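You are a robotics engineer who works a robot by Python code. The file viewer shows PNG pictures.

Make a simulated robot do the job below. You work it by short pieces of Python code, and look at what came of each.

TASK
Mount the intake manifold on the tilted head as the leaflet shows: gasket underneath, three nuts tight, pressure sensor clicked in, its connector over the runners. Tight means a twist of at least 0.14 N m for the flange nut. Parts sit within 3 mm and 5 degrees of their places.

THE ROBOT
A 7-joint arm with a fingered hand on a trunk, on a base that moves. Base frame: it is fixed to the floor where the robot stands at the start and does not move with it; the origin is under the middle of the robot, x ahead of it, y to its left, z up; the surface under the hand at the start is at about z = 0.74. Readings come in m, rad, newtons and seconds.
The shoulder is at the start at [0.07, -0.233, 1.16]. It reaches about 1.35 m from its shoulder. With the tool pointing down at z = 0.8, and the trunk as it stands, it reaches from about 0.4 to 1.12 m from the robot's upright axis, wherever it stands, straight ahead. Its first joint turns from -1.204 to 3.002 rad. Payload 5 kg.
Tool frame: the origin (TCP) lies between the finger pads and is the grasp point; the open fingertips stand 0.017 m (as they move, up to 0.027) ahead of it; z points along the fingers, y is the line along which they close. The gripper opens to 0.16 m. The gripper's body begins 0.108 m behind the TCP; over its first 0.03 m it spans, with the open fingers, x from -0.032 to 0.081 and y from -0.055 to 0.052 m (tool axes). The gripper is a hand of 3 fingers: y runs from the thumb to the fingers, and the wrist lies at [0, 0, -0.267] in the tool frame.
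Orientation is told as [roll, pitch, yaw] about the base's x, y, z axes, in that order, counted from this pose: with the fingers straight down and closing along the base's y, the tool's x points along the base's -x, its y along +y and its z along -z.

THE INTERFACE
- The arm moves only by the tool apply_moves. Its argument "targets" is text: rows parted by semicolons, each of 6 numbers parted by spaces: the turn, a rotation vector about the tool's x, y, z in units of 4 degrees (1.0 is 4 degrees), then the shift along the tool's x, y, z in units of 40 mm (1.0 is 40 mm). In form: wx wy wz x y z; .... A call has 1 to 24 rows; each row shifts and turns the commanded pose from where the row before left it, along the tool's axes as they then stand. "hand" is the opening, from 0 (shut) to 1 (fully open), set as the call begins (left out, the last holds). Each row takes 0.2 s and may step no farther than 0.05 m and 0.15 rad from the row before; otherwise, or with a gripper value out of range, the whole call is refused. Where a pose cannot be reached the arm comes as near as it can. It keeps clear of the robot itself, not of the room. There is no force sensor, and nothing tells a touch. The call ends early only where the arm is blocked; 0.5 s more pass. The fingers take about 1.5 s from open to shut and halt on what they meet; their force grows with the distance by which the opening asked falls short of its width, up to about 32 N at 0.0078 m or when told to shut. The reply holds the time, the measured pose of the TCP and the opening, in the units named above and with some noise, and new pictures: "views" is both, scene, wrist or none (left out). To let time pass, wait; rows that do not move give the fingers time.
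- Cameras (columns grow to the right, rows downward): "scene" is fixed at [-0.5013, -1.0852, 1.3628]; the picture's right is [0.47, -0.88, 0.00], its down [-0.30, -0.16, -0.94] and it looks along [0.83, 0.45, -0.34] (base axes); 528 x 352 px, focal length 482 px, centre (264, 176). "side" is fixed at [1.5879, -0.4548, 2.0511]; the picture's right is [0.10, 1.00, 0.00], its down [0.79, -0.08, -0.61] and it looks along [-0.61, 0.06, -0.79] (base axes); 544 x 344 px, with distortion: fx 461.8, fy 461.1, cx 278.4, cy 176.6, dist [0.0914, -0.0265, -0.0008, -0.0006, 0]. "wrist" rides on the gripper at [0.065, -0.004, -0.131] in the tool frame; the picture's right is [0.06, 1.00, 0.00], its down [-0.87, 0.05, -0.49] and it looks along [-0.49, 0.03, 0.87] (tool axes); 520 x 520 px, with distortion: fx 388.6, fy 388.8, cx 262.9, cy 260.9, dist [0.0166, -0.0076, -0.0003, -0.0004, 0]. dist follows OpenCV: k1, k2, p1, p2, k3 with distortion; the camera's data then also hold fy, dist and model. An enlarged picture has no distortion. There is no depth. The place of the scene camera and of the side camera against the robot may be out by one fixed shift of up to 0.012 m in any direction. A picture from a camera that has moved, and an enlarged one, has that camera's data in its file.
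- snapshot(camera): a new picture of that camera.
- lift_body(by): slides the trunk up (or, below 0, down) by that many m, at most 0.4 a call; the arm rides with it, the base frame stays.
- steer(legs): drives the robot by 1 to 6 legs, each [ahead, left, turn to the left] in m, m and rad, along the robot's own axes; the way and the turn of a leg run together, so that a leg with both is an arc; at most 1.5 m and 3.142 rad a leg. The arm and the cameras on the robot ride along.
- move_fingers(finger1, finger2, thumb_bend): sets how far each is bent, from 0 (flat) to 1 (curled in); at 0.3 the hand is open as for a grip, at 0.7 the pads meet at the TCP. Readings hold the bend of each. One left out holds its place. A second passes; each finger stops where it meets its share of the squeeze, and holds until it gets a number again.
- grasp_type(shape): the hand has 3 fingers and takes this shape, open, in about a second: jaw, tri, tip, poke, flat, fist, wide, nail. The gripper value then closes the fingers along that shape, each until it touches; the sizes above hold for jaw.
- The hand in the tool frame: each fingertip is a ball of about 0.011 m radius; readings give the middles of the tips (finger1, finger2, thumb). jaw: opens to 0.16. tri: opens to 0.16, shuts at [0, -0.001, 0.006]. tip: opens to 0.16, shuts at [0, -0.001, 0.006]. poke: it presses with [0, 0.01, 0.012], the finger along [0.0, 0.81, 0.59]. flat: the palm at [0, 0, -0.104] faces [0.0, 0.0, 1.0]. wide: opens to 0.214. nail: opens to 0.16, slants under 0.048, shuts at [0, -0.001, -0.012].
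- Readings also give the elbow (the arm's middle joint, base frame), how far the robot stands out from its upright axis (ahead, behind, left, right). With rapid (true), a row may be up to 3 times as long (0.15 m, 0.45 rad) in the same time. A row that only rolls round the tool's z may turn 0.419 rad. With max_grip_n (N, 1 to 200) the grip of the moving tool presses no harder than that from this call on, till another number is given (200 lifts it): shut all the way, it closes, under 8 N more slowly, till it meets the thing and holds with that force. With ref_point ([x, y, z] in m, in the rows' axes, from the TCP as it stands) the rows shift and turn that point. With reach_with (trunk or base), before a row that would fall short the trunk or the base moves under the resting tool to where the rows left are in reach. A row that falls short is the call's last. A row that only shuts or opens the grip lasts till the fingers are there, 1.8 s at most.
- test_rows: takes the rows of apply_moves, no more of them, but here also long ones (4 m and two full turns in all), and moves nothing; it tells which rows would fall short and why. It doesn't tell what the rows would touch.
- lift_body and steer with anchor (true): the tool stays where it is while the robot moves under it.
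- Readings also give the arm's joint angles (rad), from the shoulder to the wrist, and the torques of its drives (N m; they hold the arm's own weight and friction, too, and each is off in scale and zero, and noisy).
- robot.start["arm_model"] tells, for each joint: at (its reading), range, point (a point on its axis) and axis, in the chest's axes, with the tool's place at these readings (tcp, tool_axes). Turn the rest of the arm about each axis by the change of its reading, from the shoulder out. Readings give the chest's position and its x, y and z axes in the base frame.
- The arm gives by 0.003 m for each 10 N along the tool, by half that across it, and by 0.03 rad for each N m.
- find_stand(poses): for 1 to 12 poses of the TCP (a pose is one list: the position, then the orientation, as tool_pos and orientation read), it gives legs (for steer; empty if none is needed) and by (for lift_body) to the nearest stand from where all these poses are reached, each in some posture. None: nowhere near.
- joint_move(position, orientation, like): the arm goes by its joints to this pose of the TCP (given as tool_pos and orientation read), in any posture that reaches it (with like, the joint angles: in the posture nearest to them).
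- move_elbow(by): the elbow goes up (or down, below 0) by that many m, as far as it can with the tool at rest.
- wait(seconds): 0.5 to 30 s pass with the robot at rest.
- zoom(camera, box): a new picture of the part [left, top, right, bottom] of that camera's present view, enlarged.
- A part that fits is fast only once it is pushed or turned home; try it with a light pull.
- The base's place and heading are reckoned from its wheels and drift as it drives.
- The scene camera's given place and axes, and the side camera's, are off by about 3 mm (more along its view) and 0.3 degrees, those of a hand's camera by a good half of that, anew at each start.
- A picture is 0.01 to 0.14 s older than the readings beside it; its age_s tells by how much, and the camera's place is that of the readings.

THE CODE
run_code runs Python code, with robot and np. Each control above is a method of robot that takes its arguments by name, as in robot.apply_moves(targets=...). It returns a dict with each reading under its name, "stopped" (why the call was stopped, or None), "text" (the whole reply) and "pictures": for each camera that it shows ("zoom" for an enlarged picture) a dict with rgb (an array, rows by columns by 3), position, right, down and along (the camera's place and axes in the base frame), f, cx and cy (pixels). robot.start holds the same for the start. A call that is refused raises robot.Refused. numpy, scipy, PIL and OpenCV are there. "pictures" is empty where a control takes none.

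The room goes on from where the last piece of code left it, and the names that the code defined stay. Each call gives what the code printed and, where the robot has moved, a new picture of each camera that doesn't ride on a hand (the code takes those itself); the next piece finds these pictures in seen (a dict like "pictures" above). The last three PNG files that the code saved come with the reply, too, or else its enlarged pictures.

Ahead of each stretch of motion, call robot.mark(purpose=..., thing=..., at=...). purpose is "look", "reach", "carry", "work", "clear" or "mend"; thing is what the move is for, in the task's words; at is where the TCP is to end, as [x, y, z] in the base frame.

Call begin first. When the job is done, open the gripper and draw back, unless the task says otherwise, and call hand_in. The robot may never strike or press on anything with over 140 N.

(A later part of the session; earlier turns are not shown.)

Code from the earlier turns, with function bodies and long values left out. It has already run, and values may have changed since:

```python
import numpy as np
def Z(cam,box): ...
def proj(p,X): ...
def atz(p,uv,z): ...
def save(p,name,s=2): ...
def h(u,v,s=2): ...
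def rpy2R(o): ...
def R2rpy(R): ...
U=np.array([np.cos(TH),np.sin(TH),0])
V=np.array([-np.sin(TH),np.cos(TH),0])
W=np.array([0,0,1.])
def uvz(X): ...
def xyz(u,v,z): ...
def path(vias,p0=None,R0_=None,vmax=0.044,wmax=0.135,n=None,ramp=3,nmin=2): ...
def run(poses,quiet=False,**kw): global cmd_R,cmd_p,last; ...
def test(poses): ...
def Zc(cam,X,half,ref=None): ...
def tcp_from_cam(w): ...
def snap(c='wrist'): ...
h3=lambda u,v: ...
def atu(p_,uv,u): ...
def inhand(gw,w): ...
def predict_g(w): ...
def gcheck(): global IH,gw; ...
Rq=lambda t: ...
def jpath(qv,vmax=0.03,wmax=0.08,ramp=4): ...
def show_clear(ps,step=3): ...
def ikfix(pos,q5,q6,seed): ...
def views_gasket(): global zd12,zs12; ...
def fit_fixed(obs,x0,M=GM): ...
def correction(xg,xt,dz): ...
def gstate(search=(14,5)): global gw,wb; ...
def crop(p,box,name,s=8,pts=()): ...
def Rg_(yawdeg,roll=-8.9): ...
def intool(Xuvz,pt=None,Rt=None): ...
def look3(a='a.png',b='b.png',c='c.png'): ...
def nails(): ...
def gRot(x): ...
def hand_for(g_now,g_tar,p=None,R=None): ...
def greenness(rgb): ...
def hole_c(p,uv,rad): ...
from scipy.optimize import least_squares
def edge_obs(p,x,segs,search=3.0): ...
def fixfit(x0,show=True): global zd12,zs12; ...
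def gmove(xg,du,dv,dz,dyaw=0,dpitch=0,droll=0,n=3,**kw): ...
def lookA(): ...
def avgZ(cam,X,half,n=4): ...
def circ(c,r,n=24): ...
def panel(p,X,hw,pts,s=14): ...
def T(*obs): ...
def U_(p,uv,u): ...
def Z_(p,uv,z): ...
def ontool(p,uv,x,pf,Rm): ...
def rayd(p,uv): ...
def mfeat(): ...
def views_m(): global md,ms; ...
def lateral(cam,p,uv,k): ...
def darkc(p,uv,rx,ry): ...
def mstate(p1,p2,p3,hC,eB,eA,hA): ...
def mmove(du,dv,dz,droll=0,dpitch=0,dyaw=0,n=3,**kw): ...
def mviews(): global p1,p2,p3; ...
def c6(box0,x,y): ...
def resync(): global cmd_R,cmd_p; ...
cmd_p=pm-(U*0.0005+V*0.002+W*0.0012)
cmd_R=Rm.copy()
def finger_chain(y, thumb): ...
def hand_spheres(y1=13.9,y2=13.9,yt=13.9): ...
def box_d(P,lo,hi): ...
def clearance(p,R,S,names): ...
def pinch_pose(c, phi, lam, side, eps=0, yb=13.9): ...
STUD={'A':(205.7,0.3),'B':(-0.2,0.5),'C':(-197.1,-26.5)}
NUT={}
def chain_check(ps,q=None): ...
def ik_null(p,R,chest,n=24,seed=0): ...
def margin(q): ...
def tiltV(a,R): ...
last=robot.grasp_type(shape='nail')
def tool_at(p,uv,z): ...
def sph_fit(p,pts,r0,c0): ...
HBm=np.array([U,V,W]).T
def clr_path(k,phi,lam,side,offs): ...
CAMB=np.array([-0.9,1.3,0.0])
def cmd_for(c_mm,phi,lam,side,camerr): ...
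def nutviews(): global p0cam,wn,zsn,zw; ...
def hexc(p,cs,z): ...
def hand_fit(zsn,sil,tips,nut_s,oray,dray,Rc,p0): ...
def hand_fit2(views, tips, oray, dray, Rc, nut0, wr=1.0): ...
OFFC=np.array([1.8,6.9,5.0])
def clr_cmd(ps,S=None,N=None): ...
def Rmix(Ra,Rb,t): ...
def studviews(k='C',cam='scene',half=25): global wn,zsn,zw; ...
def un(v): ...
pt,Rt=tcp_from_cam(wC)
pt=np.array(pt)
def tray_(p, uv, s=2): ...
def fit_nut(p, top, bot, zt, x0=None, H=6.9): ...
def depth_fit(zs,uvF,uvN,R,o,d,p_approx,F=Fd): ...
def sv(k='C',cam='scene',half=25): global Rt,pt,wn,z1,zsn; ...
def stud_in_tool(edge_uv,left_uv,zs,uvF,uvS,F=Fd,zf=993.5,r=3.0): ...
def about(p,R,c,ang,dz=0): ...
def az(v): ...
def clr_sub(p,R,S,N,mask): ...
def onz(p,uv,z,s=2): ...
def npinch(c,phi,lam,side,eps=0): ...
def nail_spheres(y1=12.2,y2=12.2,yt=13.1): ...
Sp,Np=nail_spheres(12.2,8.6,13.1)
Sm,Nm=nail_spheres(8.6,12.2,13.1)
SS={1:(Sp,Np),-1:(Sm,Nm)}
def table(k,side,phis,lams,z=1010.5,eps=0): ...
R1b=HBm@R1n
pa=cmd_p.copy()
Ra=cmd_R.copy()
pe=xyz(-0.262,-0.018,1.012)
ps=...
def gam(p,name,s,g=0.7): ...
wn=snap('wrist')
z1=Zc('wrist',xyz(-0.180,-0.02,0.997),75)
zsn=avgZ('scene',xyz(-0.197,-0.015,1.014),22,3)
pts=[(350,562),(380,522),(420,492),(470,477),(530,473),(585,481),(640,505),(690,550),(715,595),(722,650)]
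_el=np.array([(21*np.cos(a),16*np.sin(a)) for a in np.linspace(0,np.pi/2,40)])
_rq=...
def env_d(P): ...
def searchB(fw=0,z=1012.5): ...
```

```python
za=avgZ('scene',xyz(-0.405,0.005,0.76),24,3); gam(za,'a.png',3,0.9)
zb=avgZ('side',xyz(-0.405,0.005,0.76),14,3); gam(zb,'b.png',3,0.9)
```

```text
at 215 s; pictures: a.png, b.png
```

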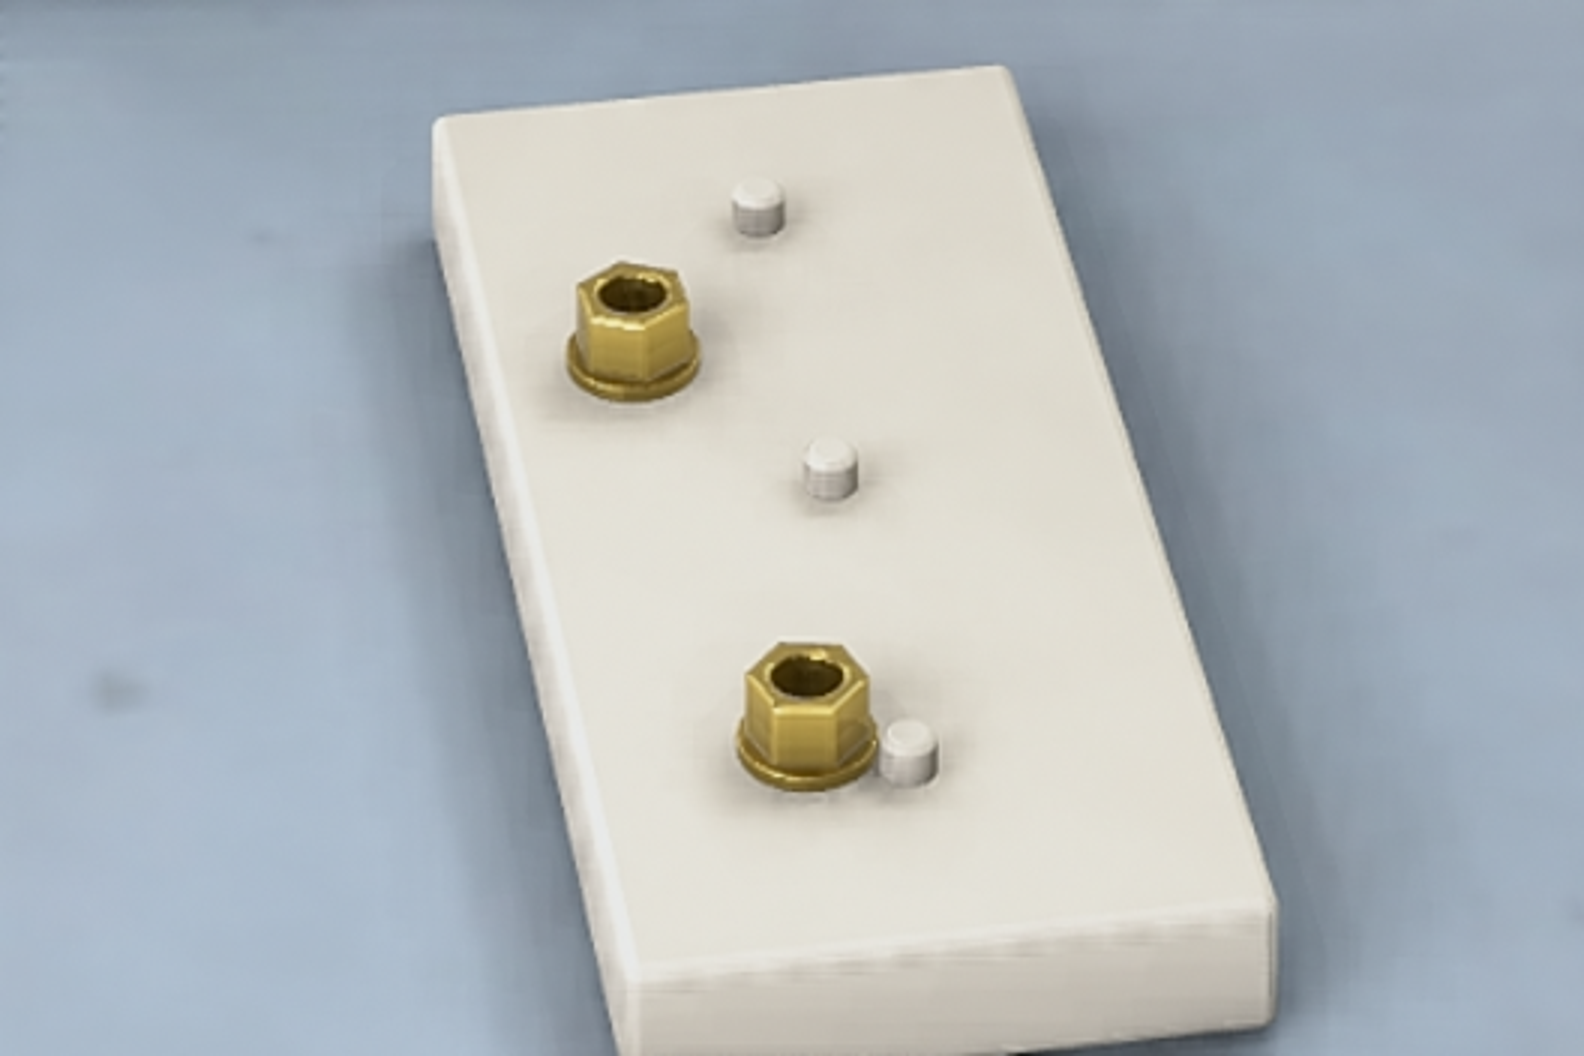

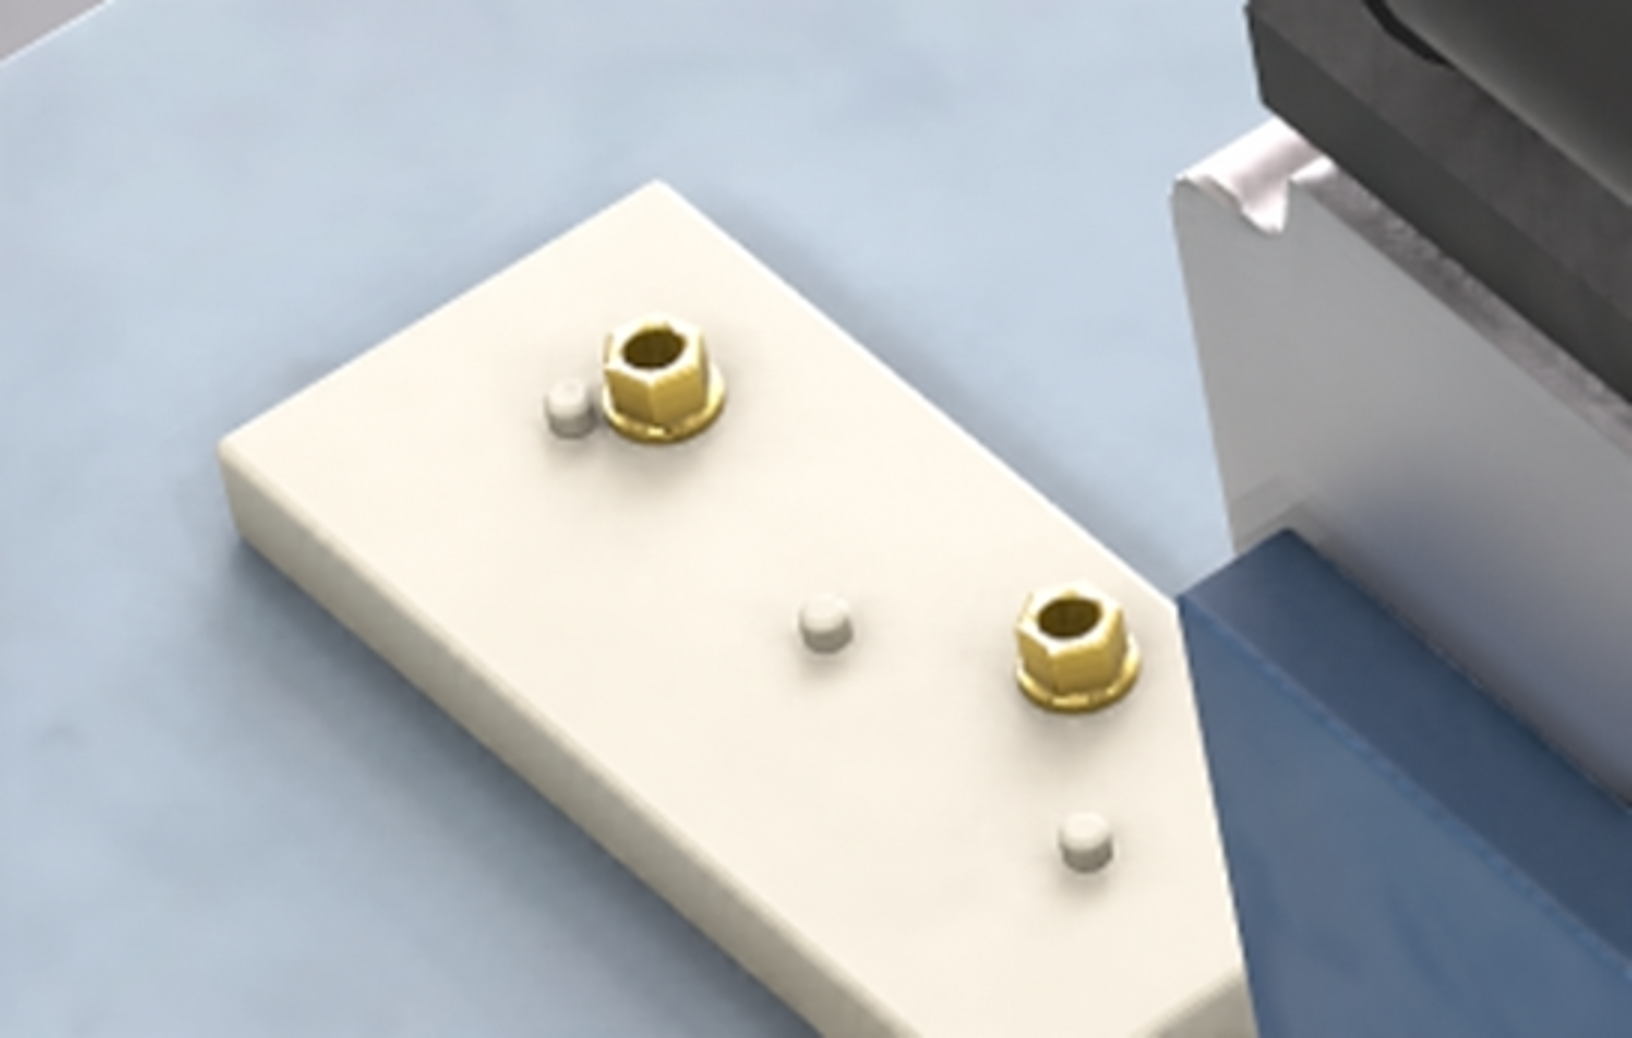

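```python
def hex3(p,cs,z):
    Q=np.array([uvz(atz(p,h3(*c),z))[:2] for c in cs])*1000; c=Q.mean(0); d=Q-c
    return np.round(c,1),round(float(np.mean(np.hypot(*d.T))),2),round(float(np.degrees(np.angle(np.mean(np.exp(6j*np.arctan2(d[:,1],d[:,0]))))/6))+30,1)
print('nut2',hex3(za,[(746,676),(781,643),(843,646),(870,680),(836,711),(774,709)],0.7639))
print('nut1',hex3(za,[(577,287),(622,262),(678,270),(690,303),(644,328),(587,320)],0.7639))
TRAY=np.array([uvz(atz(za,h3(*c),0.7553))[:2] for c in ((435,118),(1005,64),(1275,898),(625,975))])*1000; print(np.round(TRAY,1))
def tray_d(P,skip=None):
    a=TRAY[0]-TRAY[3]; L=np.linalg.norm(a); a=a/L; b=np.array([a[1],-a[0]]); Wd=(TRAY[2]-TRAY[3])@b
    Q=np.c_[(P[:,:2]-TRAY[3])@a,(P[:,:2]-TRAY[3])@b,P[:,2]]
    out={'tray':box_d(Q,(0,0,700),(L,Wd,755.3)),'table':P[:,2]-743.3}
    cyl=lambda c,r,zt:np.hypot(np.maximum(np.hypot(*(P[:,:2]-c).T)-r,0),np.maximum(P[:,2]-zt,0))
    out['pin']=np.min([cyl(np.array(c),2.5,759.5) for c in ((-348,-1),(-393,-1.5),(-438,-2))],0)
    for k in (1,2):
        if k not in skip: out['nut%d'%k]=cyl(NUT[k][:2],5.8,763.9)
    return out
def tclr(p,R,S,N,skip):
    P=p+S[:,:3]@R.T; o={}
    for k,d in tray_d(P,skip).items():
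        d=d-S[:,3]; i=np.argmin(d); o[k]=(round(float(d[i]),1),N[i])
    return o
S3,N3=nail_spheres(14.5,14.5,16)
for phi in (112.2,172.2):
    for lam in (5,8,10):
        p,R=npinch((*NUT[2][:2],761.6),phi,lam,1); print(phi,lam,np.round(np.degrees(R2rpy(HBm@R)),1),tclr(p,R,S3,N3,(2,)),tclr(p,R,Sp,Np,(2,)))
for phi in (151.6,211.6):
    for lam in (35,40,45,50):
        p,R=npinch((*NUT[1][:2],762.6),phi,lam,-1); print(phi,lam,np.round(np.degrees(R2rpy(HBm@R)),1),tclr(p,R,S3,N3,(1,2)),tclr(p,R,Sm,Nm,(1,2))['tray'])
```

```text
nut2 (array([-433.5,    7.6]), 5.75, 47.9)
nut1 (array([-370. ,   15.6]), 5.86, 35.4)
[[-323.1   29.9]
 [-322.2  -29.3]
 [-460.9  -31.3]
 [-462.7   28.6]]
112.2 5 [-1.4  4.8 43.3] {'tray': (2.9, 'f2n'), 'table': (14.9, 'f2n'), 'pin': (1.4, 'thn'), 'nut1': (33.5, 'f20')} {'tray': (3.1, 'f2n'), 'table': (15.1, 'f2n'), 'pin': (1.6, 'thn'), 'nut1': (32.1, 'f20')}
112.2 8 [-2.2  7.7 43.3] {'tray': (1.4, 'f2n'), 'table': (13.4, 'f2n'), 'pin': (1.4, 'thn'), 'nut1': (33.0, 'f20')} {'tray': (1.6, 'f2n'), 'table': (13.6, 'f2n'), 'pin': (1.6, 'thn'), 'nut1': (31.5, 'f20')}
112.2 10 [-2.8  9.6 43.2] {'tray': (0.4, 'f2n'), 'table': (12.4, 'f2n'), 'pin': (1.5, 'thn'), 'nut1': (32.6, 'f20')} {'tray': (0.6, 'f2n'), 'table': (12.6, 'f2n'), 'pin': (1.6, 'thn'), 'nut1': (31.2, 'f20')}
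172.2 5 [ -1.4   4.8 103.3] {'tray': (3.9, 'f2n'), 'table': (14.9, 'f2n'), 'pin': (6.6, 'thn'), 'nut1': (19.5, 'th1')} {'tray': (3.6, 'f2n'), 'table': (15.1, 'f2n'), 'pin': (6.1, 'thn'), 'nut1': (21.1, 'th1')}
172.2 8 [ -2.2   7.7 103.3] {'tray': (2.9, 'f2n'), 'table': (13.4, 'f2n'), 'pin': (6.6, 'thn'), 'nut1': (19.1, 'th1')} {'tray': (2.4, 'f2n'), 'table': (13.6, 'f2n'), 'pin': (6.1, 'thn'), 'nut1': (20.7, 'th1')}
172.2 10 [ -2.8   9.6 103.2] {'tray': (2.2, 'f2n'), 'table': (12.4, 'f2n'), 'pin': (6.6, 'thn'), 'nut1': (18.8, 'th1')} {'tray': (1.6, 'f2n'), 'table': (12.6, 'f2n'), 'pin': (6.1, 'thn'), 'nut1': (20.4, 'th1')}
151.6 35 [ 10.9  33.5 118.1] {'tray': (0.3, 'f2n'), 'table': (12.3, 'f2n'), 'pin': (5.2, 'th0')} (-0.1, 'f2n')
151.6 40 [ 13.   38.2 119.3] {'tray': (-0.4, 'f2n'), 'table': (11.6, 'f2n'), 'pin': (5.2, 'th0')} (-0.8, 'f2n')
151.6 45 [ 15.4  42.8 120.9] {'tray': (-1.1, 'f2n'), 'table': (10.9, 'f2n'), 'pin': (5.1, 'th0')} (-1.6, 'f2n')
151.6 50 [ 18.2  47.4 122.8] {'tray': (-1.8, 'f2n'), 'table': (10.2, 'f2n'), 'pin': (5.0, 'th0')} (-2.3, 'f2n')
211.6 35 [ 10.9  33.5 178.1] {'tray': (0.3, 'f2n'), 'table': (12.3, 'f2n'), 'pin': (5.4, 'f20')} (-0.1, 'f2n')
211.6 40 [ 13.   38.2 179.3] {'tray': (-0.4, 'f2n'), 'table': (11.6, 'f2n'), 'pin': (5.2, 'f20')} (-0.8, 'f2n')
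211.6 45 [  15.4   42.8 -179.1] {'tray': (-1.1, 'f2n'), 'table': (10.9, 'f2n'), 'pin': (5.0, 'f20')} (-1.6, 'f2n')
211.6 50 [  18.2   47.4 -177.2] {'tray': (-1.8, 'f2n'), 'table': (10.2, 'f2n'), 'pin': (4.9, 'f20')} (-2.3, 'f2n')
at 215 s; pictures: none, as the robot has not moved
```

```python
NUT[2]=np.array([-433.5,7.6,763.9]); NUT[1]=np.array([-370.2,15.4,763.9])
p,R=npinch((*NUT[2][:2],761.6),168,8,1); R2b=HBm@R; pP=xyz(*((p-np.array([1.8,6.5,3.5]))/1000))
pH=pP+W*0.022
vias=[(xyz(-0.335,-0.010,0.975),Rmix(cmd_R,R2b,0.25)),(xyz(-0.415,-0.003,0.86),Rmix(cmd_R,R2b,0.8)),(pH,R2b)]
ps=path(vias,vmax=0.04)
print(len(ps),[round(float(c[0]),1) for c in clr_cmd(ps,S3,N3)]); print(np.round(chain_check(ps)[-1],2))
robot.mark(purpose='reach',thing='flange nut',at=[float(x) for x in pP])
run(ps)
def tv(k):
    global wn,z1,zsn,pt,Rt
    wn=snap('wrist'); pt,Rt=tcp_from_cam(wn); pt=np.array(pt)
    z1=Z('wrist',[205,165,325,285]); gam(z1,'a.png',2,0.8)
    zsn=avgZ('scene',xyz(*(NUT[k]/1000))+W*0.008,27,2); gam(zsn,'b.png',3)
    print('cam tcp',uvz(pt)*1000,np.degrees(R2rpy(Rt)))
tv(2)
```

```text
11 [41.2, 53.2, 77.1, 93.8, 103.6, 116.3, 125.3, 131.6, 135.1, 136.0, 136.0]
[ 0.71  1.62 -1.94  1.98 -0.32 -0.48 -1.63  0.  ]
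t 217.4 stopped None uvz [-0.4328  0.0101  0.7785] rpy [-2.01  8.08 99.12] w 0.0072 | err mm [-0.78  2.53  0.4 ] deg [-0.42  0.15  0.04]
   q [0.714, 1.616, -1.944, 1.993, -0.318, -0.508, -1.637] elbow [0.0675, -0.7971, 1.5195] trunk [-0.923, 0.017]
   tips [[0.0146, 0.0137, -0.0121], [-0.0143, 0.0139, -0.0106], [0.0005, -0.0157, -0.0129]] tau [6.71, 32.91, 6.95, 4.49, 0.48, -0.33, 0.27]
cam tcp [-433.1404    9.5835  777.8545] [-2.1371  8.0207 99.151 ]
at 217 s; pictures: scene, side, a.png, b.png
```

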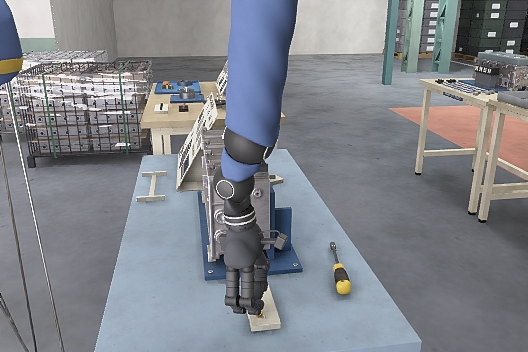

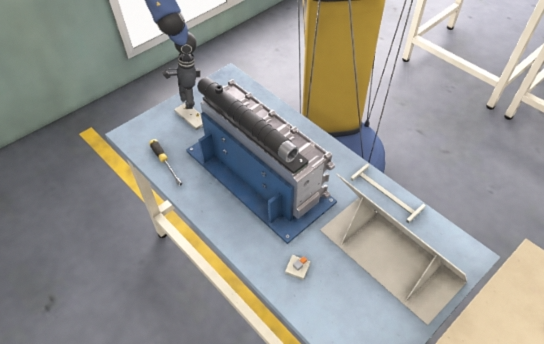

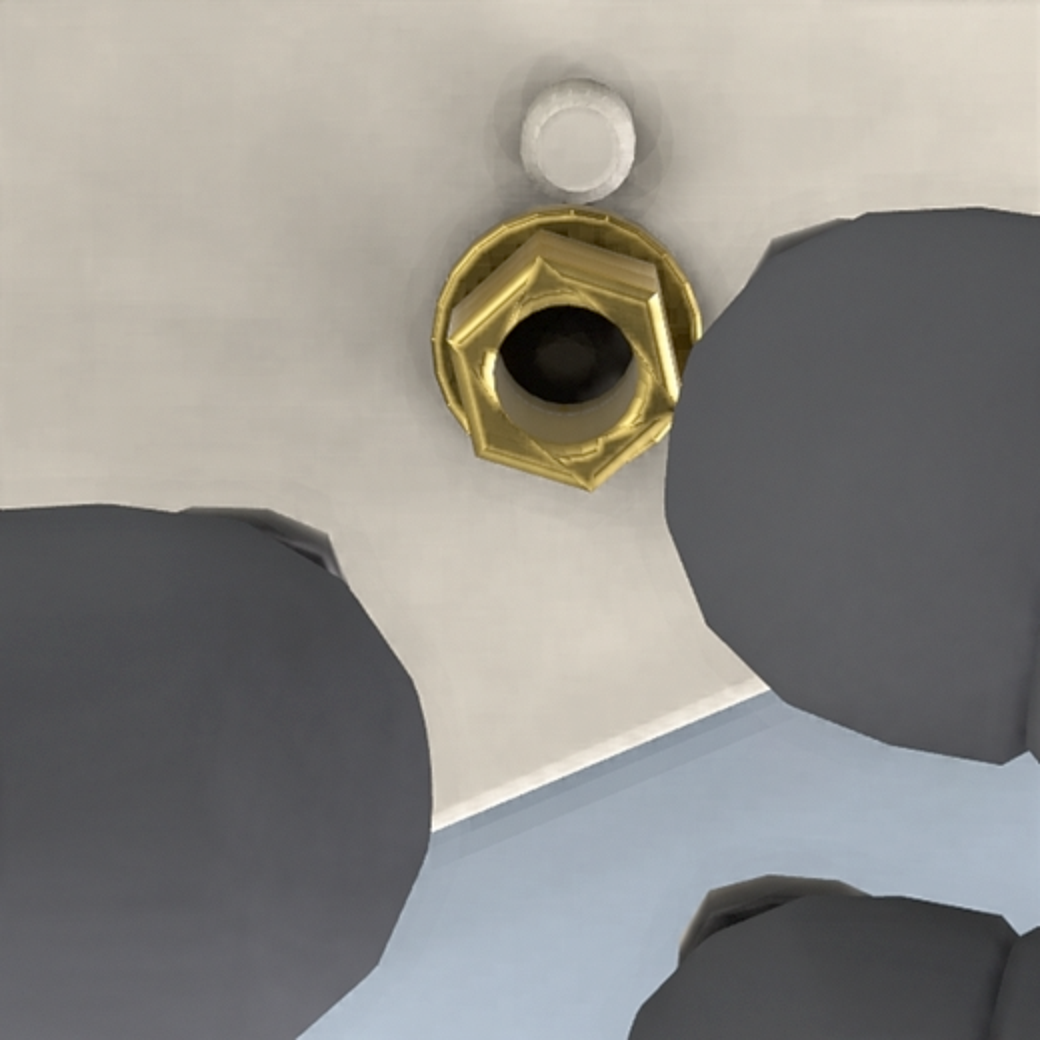

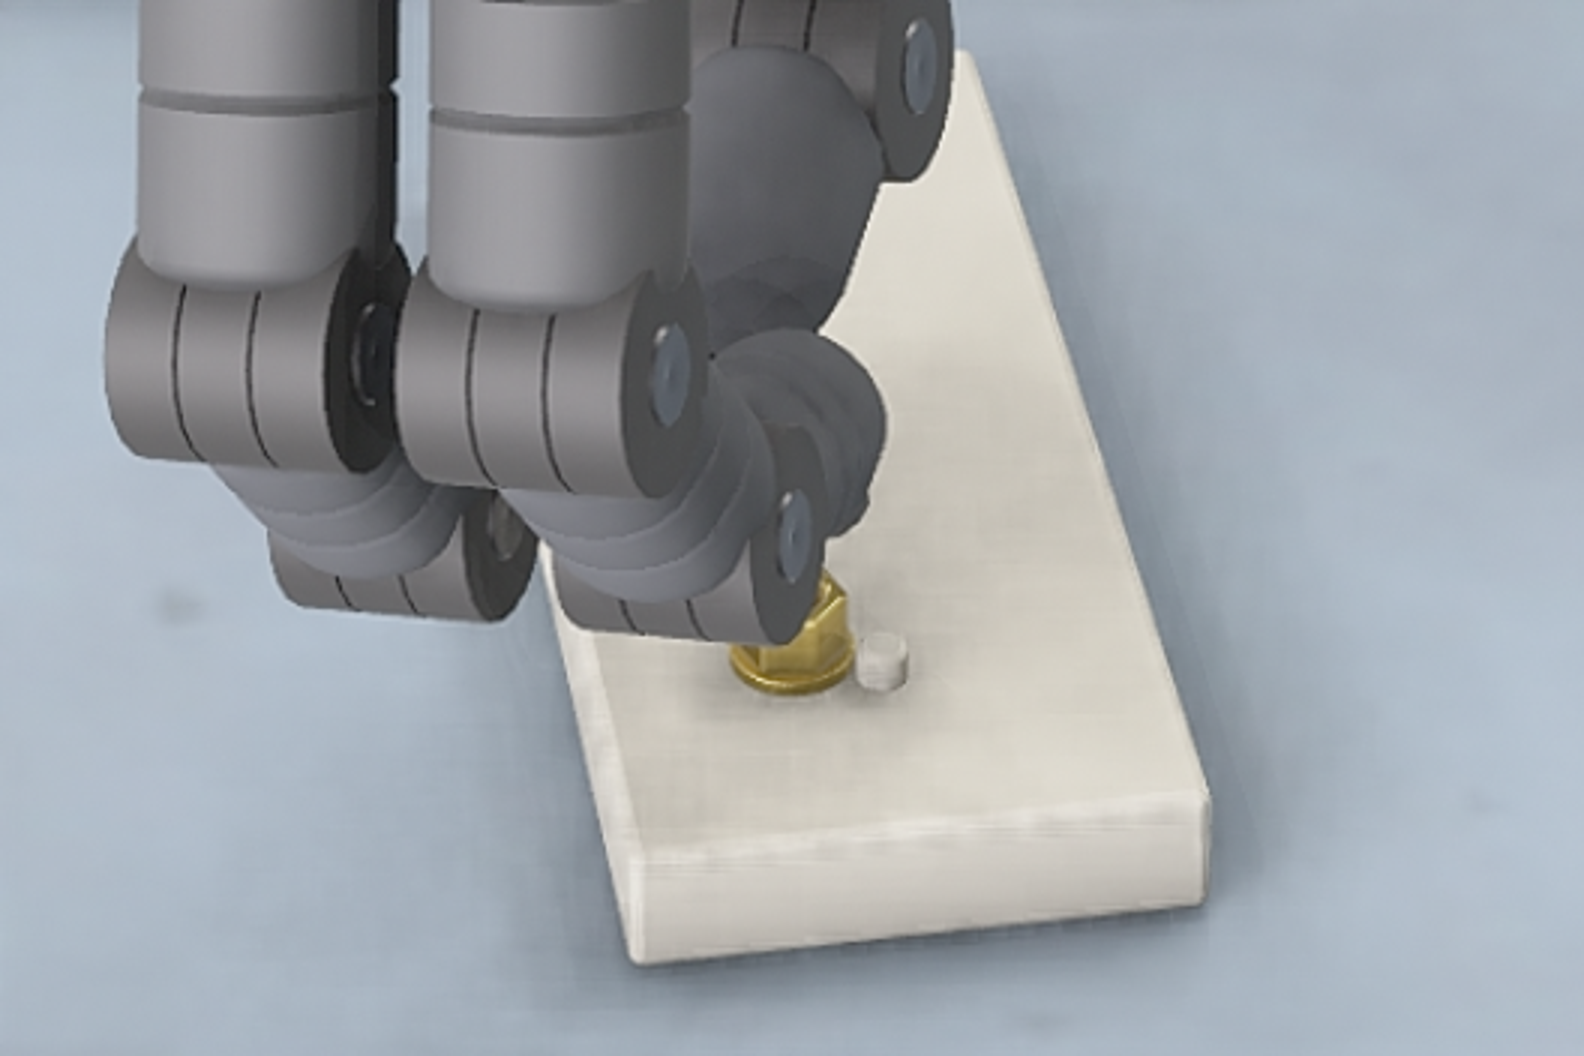

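```python
o,d=tray_(wn,(808,402)); Fo=o+d*(25.4-o[0])/d[0]; print('disc open',Fo)
Fo=np.array([25.4,41.2,-18.0])
hx,an=hexc(z1,[(540,258),(657,296),(682,413),(591,490),(476,455),(449,342)],0.7593); print(hx,an+30)
Nt=xyz(hx[0]/1000,hx[1]/1000,0.7593); oc=np.array(z1['position'])
# scene pixel of the nut's top: project from the known fixed place
uvN=proj(zsn,xyz(*(NUT[2]/1000)))*3+1; print(uvN)
N0,rs,tw=depth_fit(zsn,(793,537),uvN,rpy2R(last['orientation']),Rt.T@(oc-pt)*1000,un(Rt.T@(Nt-oc)),np.array(last['tool_pos'])+xyz(0.002,0.004,0.0025)-xyz(0,0,0),Fo)
print('nut top in tool',N0,rs,'cam frame',uvz(pt+Rt@N0/1000)*1000,'tool fixed',uvz(tw)*1000)
want=np.array([7.5,-0.2,-1.0])+CAMB+Rt.T@W*2.3
print('move',HBm.T@Rt@(N0-want))
```

```text
disc open [ 25.4     41.2704 -19.1309]
[-438.555     3.6812    5.7911] 48.44341704937702
[793.1463 594.3289]
nut top in tool [ 5.5514  2.6755 18.2096] [0.1204 0.3646 0.0923] cam frame [-438.6861    3.4169  760.5114] tool fixed [-429.5547   14.3414  782.6483]
move [ -1.5324  -1.0512 -21.5129]
at 217 s; pictures: none, as the robot has not moved
```

```python
tgt=cmd_p+HBm@np.array([-1.5,-1.0,-21.5])/1000
robot.mark(purpose='reach',thing='flange nut',at=[float(x) for x in tgt])
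run(path([(cmd_p+HBm@np.array([-1.4,-1.0,-10])/1000,cmd_R),(tgt,cmd_R)],n=4)); tv(2)
```

```text
t 218.5 stopped None uvz [-0.4325  0.0103  0.7566] rpy [-2.01  8.08 99.12] w 0.0072 | err mm [0.98 3.71 0.  ] deg [-0.42  0.15  0.04]
   q [0.695, 1.58, -1.953, 1.957, -0.284, -0.503, -1.635] elbow [0.0776, -0.795, 1.5029] trunk [-0.923, 0.017]
   tips [[0.0146, 0.0137, -0.0121], [-0.0143, 0.0139, -0.0106], [0.0005, -0.0157, -0.0129]] tau [6.75, 33.32, 5.62, 5.25, 0.5, -0.49, 0.23]
cam tcp [-433.5162    9.0163  755.5657] [-2.0762  8.1303 99.1018]
at 219 s; pictures: scene, side, a.png, b.png
```

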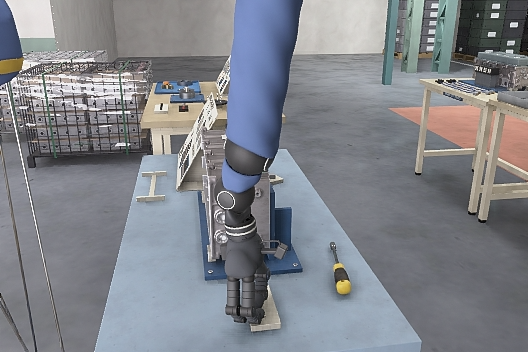

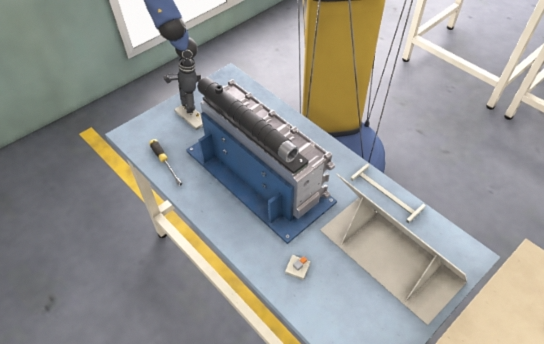

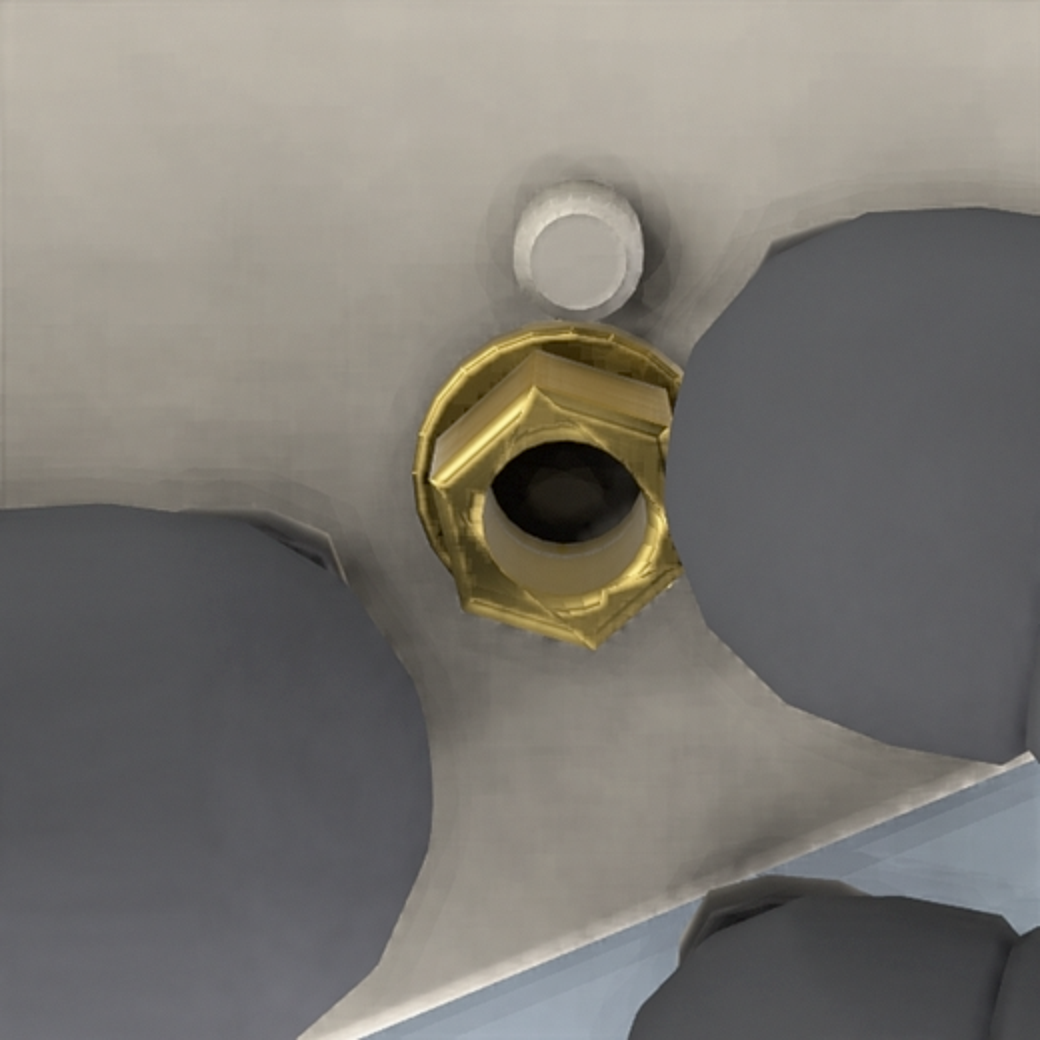

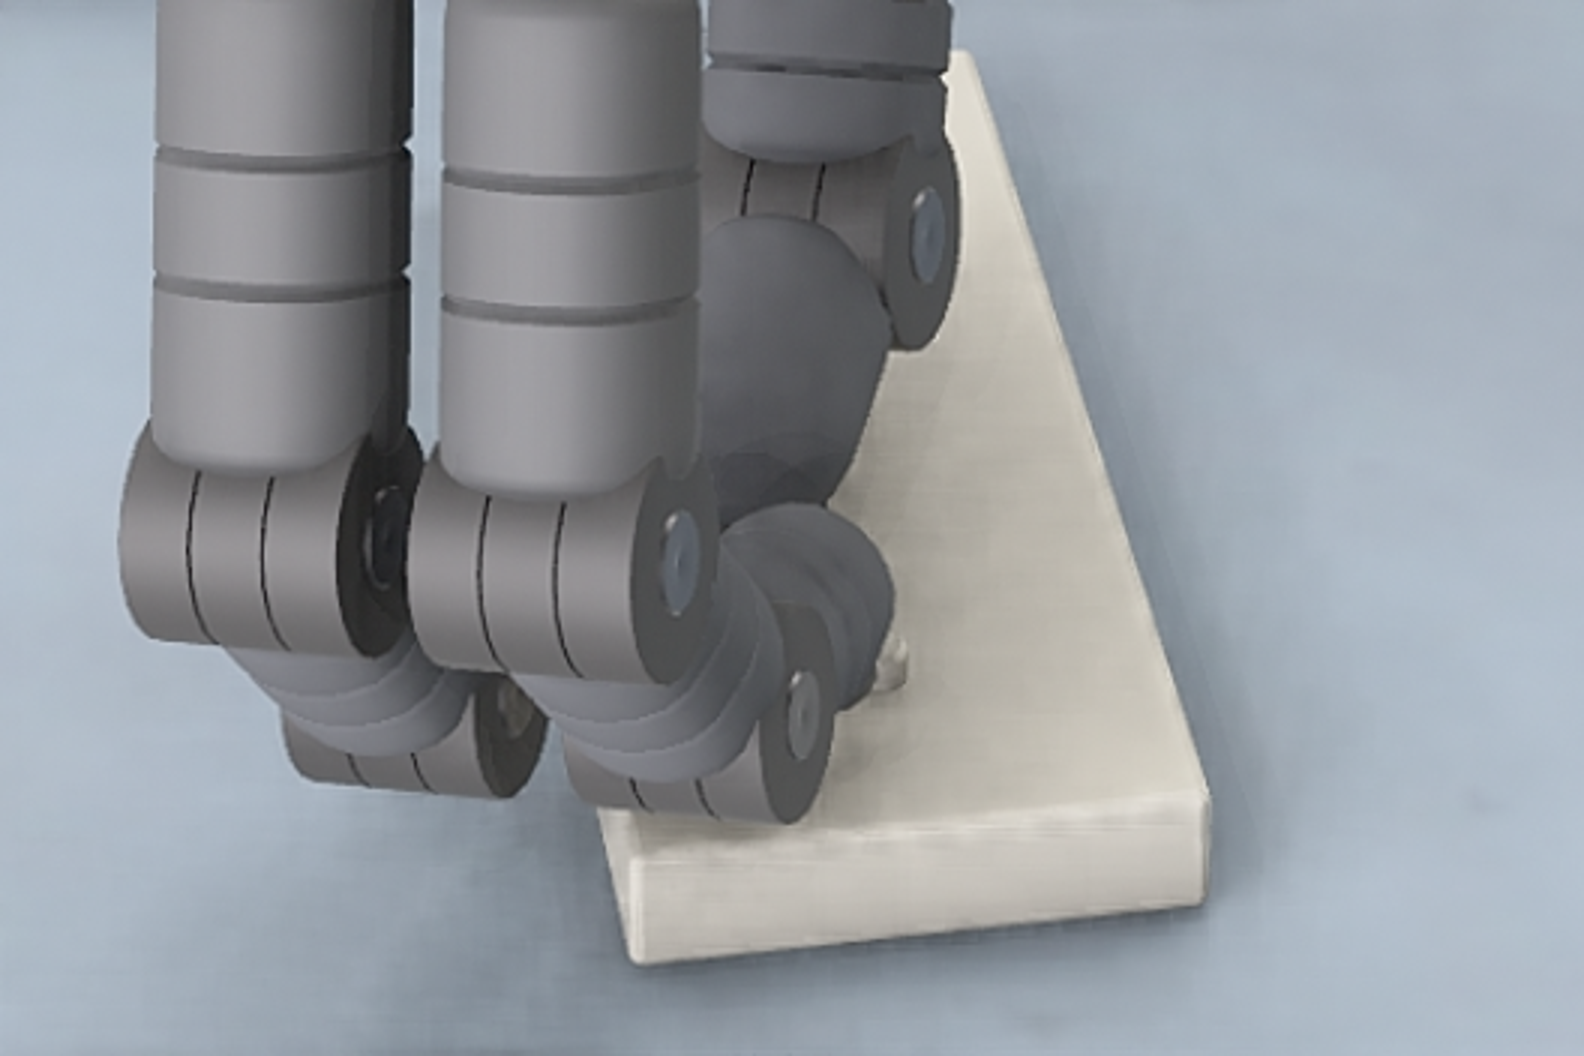

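```python
Fo=np.array([25.4,41.2,-18.6])
hx,an=hexc(z1,[(535,389),(668,432),(695,561),(593,650),(463,610),(431,483)],0.7593); print(hx,an+30)
Nt=xyz(hx[0]/1000,hx[1]/1000,0.7593); oc=np.array(z1['position'])
N0,rs,tw=depth_fit(zsn,(803,714),uvN,rpy2R(last['orientation']),Rt.T@(oc-pt)*1000,un(Rt.T@(Nt-oc)),np.array(last['tool_pos'])+xyz(0.002,0.004,0.0025)-xyz(0,0,0),Fo)
print('nut top in tool',N0,rs,'want',want,'move',HBm.T@Rt@(N0-want))
```

```text
[-438.7608    3.8746    5.7402] 48.51061831751439
nut top in tool [ 7.5618  2.0949 -3.003 ] [0.1247 0.3384 0.1035] want [ 6.9209  1.0151 -3.2759] move [-1.2628 -0.095  -0.2181]
at 219 s; pictures: none, as the robot has not moved
```

```python
run([(cmd_p,cmd_R)],hand=0,max_grip_n=3)
z1=Z('wrist',[235,195,305,265]); gam(z1,'c.png',2,0.8); zclose=z1
robot.mark(purpose='carry',thing='flange nut',at=[float(x) for x in cmd_p+W*0.02])
run([(cmd_p+W*d,cmd_R) for d in (0.002,0.007,0.014,0.02)])
wn=snap('wrist'); pt,Rt=tcp_from_cam(wn); pt=np.array(pt)
z1=Z('wrist',[235,195,305,265]); gam(z1,'a.png',2,0.8)
```

```text
t 219.4 stopped None uvz [-0.4325  0.0102  0.7564] rpy [-2.01  8.08 99.12] w 0.0007 | err mm [ 1.    3.57 -0.2 ] deg [-0.42  0.15  0.04]
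   q [0.695, 1.58, -1.953, 1.955, -0.284, -0.503, -1.635] elbow [0.0776, -0.795, 1.5029] trunk [-0.923, 0.017]
   tips [[0.0151, 0.0119, -0.0108], [-0.015, 0.009, -0.0116], [-0.0005, -0.012, -0.0114]] tau [6.82, 34.09, 5.49, 6.31, 0.37, -0.56, 0.1]
t 220.5 stopped None uvz [-0.4337  0.0093  0.7767] rpy [-2.01  8.08 99.12] w 0.0005 | err mm [-0.16  2.7   0.1 ] deg [-0.42  0.15  0.04]
   q [0.7, 1.616, -1.934, 1.988, -0.312, -0.503, -1.639] elbow [0.0661, -0.7945, 1.5189] trunk [-0.923, 0.017]
   tips [[0.0151, 0.0119, -0.0108], [-0.0142, 0.0087, -0.0123], [0.0, -0.013, -0.0131]] tau [5.23, 33.24, 6.54, 4.72, 0.41, -0.4, 0.28]
at 221 s; pictures: scene, side, c.png, a.png
```

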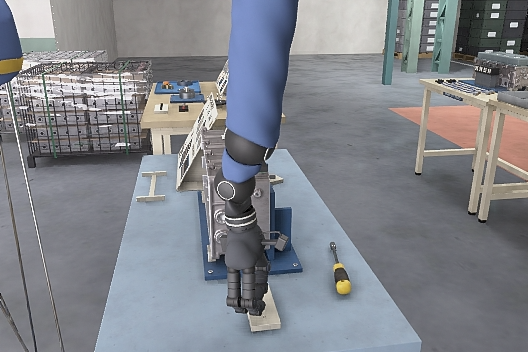

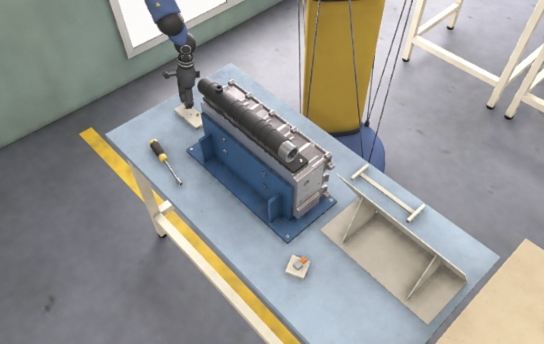

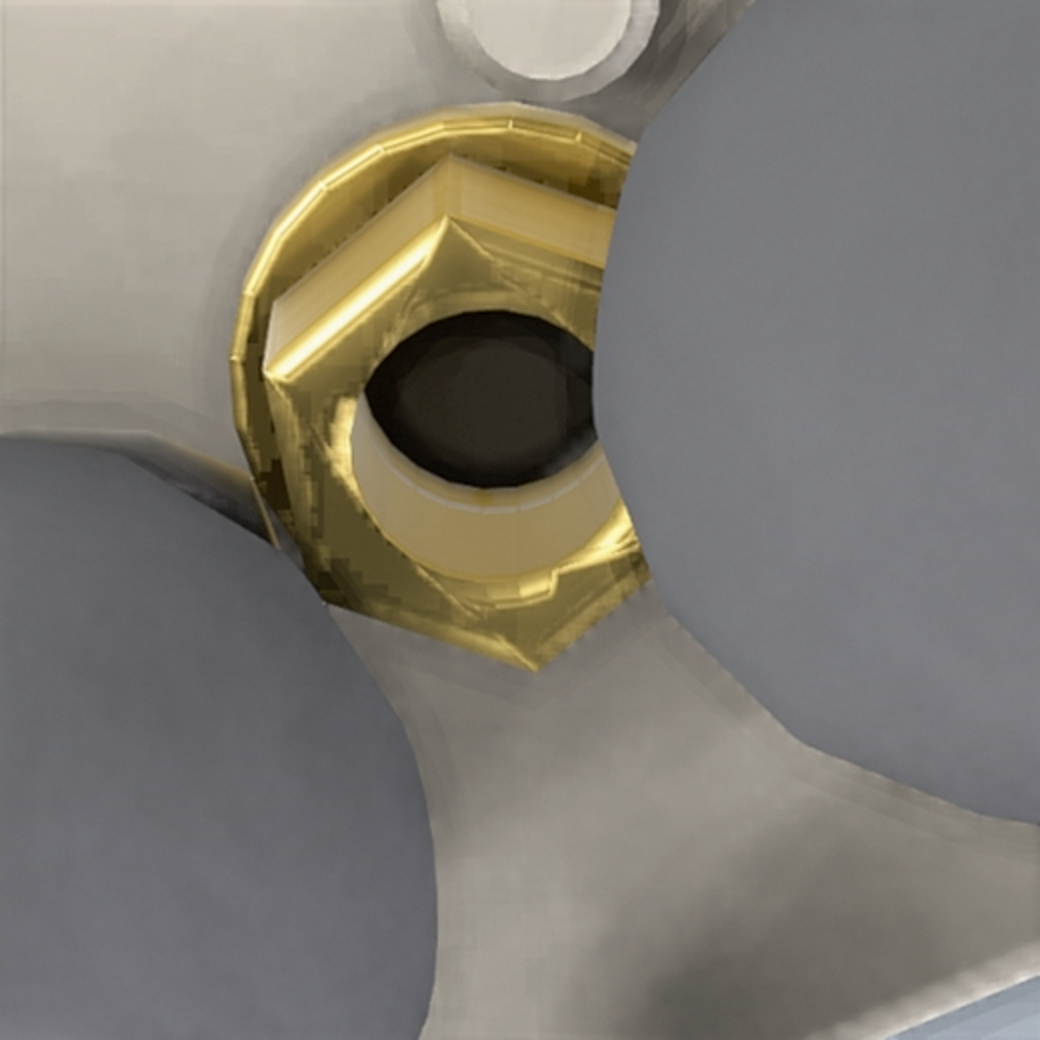

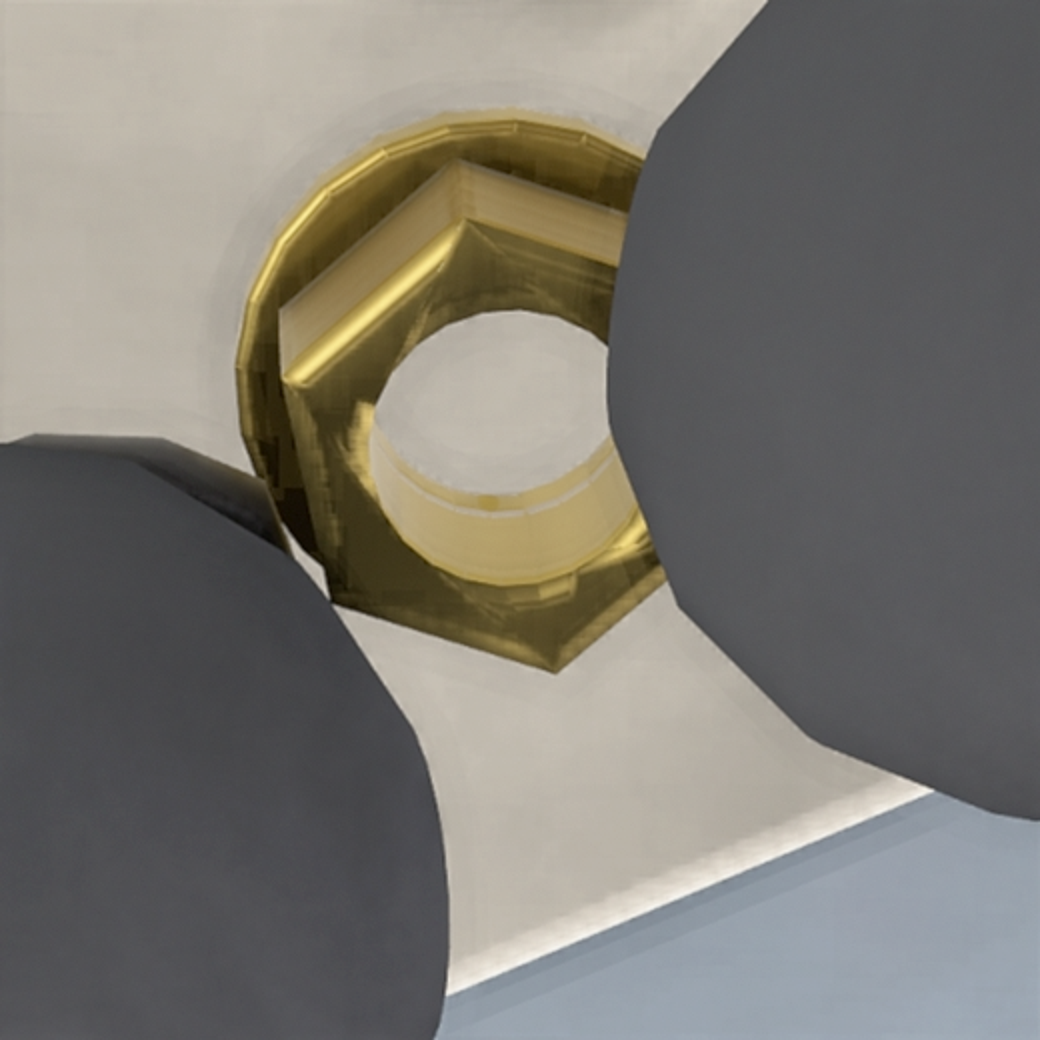

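```python
table('A',1,range(130,156,5),(5,8,11,16,20),z=1012)
p,R=npinch((STUD['A'][0]+3,STUD['A'][1]+4,1024),142,15,1); RAb=HBm@R; pA=xyz(*((p-OFFC)/1000)); print(uvz(pA),np.degrees(R2rpy(RAb)))
Ra=cmd_R.copy()
vias=[(xyz(-0.42,0.015,0.86),Ra),(xyz(-0.335,0.04,1.0),Rmix(Ra,RAb,0.1)),(xyz(-0.2,0.065,1.04),Rmix(Ra,RAb,0.3)),(xyz(0.05,0.068,1.04),Rmix(Ra,RAb,0.7)),(xyz(0.195,0.045,1.03),RAb),(pA,RAb)]
ps=path(vias,vmax=0.045,ramp=4)
print(len(ps),[(round(float(c[0])),c[1][:3]) for c in clr_cmd(ps,Sp,Np)]); print(np.round(chain_check(ps)[::3],2)); test(ps[:24])
```

```text
A side 1 lams (5, 8, 11, 16, 20)
 130   3.1 ple/th2 |  7.2 ple/th2 |  9.1 fla/f2n |  7.1 fla/f2n |  5.4 fla/f2n 
 135   6.1 ple/th2 |  9.9 ple/th2 |  9.1 fla/f2n |  7.2 fla/f2n |  5.6 fla/f2n 
 140   8.5 run/f10 |  9.1 run/f10 |  9.0 fla/f2n |  7.3 fla/f2n |  5.9 fla/f2n 
 145   7.4 run/f10 |  8.0 run/f10 |  8.5 fla/f2n |  6.7 fla/f2n |  5.2 fla/f2n 
 150   5.9 run/f10 |  6.5 run/f10 |  7.2 run/f10 |  6.3 fla/f2n |  4.8 fla/f2n 
 155   4.1 run/f10 |  4.7 run/f10 |  5.4 run/f10 |  6.1 fla/f2n |  4.6 fla/f2n 
[0.2125 0.0016 1.0162] [-4.224  14.4061 72.6659]
23 [(139, 'hea'), (137, 'hea'), (132, 'hea'), (122, 'hea'), (107, 'hea'), (89, 'pad'), (80, 'pad'), (67, 'pad'), (54, 'hea'), (46, 'run'), (43, 'run'), (51, 'hea'), (45, 'run'), (47, 'run'), (47, 'run'), (42, 'run'), (50, 'hea'), (37, 'run'), (34, 'run'), (32, 'ple'), (24, 'ple'), (18, 'run'), (16, 'run')]
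[[ 0.71  1.62 -1.93  1.99 -0.33 -0.49 -1.63  0.  ]
 [ 0.76  1.75 -1.83  2.15 -0.5  -0.51 -1.58  0.  ]
 [ 0.84  1.82 -1.61  2.36 -0.89 -0.52 -1.29  0.  ]
 [ 0.95  1.57 -1.41  2.47 -1.37 -0.5  -0.74  0.  ]
 [ 1.53  1.21 -1.95  2.39 -1.47 -0.41 -0.33  0.  ]
 [ 1.59  0.92 -1.97  2.2  -1.47 -0.3  -0.13  0.  ]
 [ 1.59  0.69 -1.95  1.93 -1.47 -0.2  -0.07  0.  ]
 [ 1.58  0.63 -1.96  1.72 -1.43 -0.17 -0.17  0.  ]]
every row is in reach
fingertips at the last pose, as now bent (base frame): [[0.723, -0.303, 1.03], [0.734, -0.276, 1.024], [0.751, -0.296, 1.03]]
at 221 s; pictures: scene, side
```

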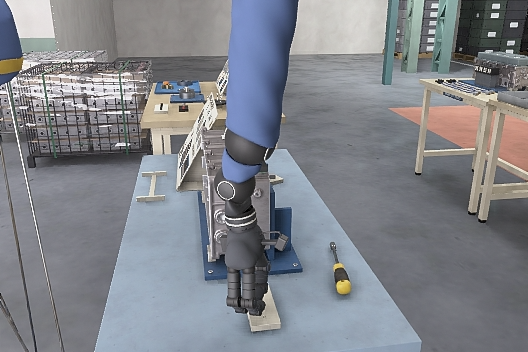

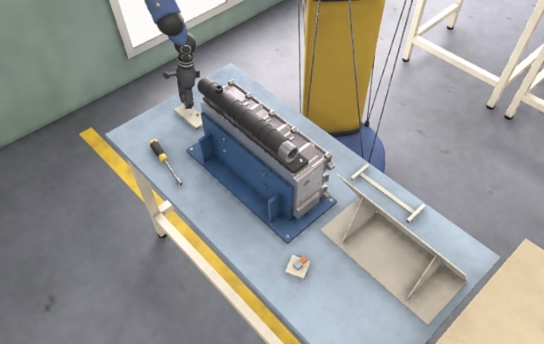

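```python
robot.mark(purpose='carry',thing='flange nut',at=[float(x) for x in pA])
run(ps)
def sv(k,cam,half=14,box=(225,175,315,265)):
    global wn,z1,zsn,pt,Rt
    wn=snap('wrist'); pt,Rt=tcp_from_cam(wn); pt=np.array(pt)
    z1=Z('wrist',list(box)); gam(z1,'a.png',2,0.7)
    zsn=avgZ(cam,xyz(STUD[k][0]/1000,STUD[k][1]/1000,1.014),half,3); gam(zsn,'b.png',3)
    print('cam tcp',uvz(pt)*1000,np.degrees(R2rpy(Rt)))
sv('A','side',20); gam(wn,'c.png',2)
```

```text
t 227.2 stopped None uvz [0.2122 0.0061 1.0148] rpy [-4.3  14.67 72.88] w 0.0005 | err mm [-0.35  4.5  -1.35] deg [-0.27  0.01  0.23]
   q [1.693, 0.595, -2.136, 1.768, -1.312, -0.106, -0.12] elbow [0.5516, -0.5221, 1.5746] trunk [-0.923, 0.017]
   tips [[0.0151, 0.0119, -0.0108], [-0.0142, 0.0087, -0.0123], [0.0, -0.013, -0.0131]] tau [50.61, -1.0, 15.61, -1.07, -0.65, -0.32, 0.19]
cam tcp [ 211.46      3.6948 1014.5106] [-4.3877 14.8134 72.7903]
at 227 s; pictures: scene, side, a.png, b.png, c.png
```

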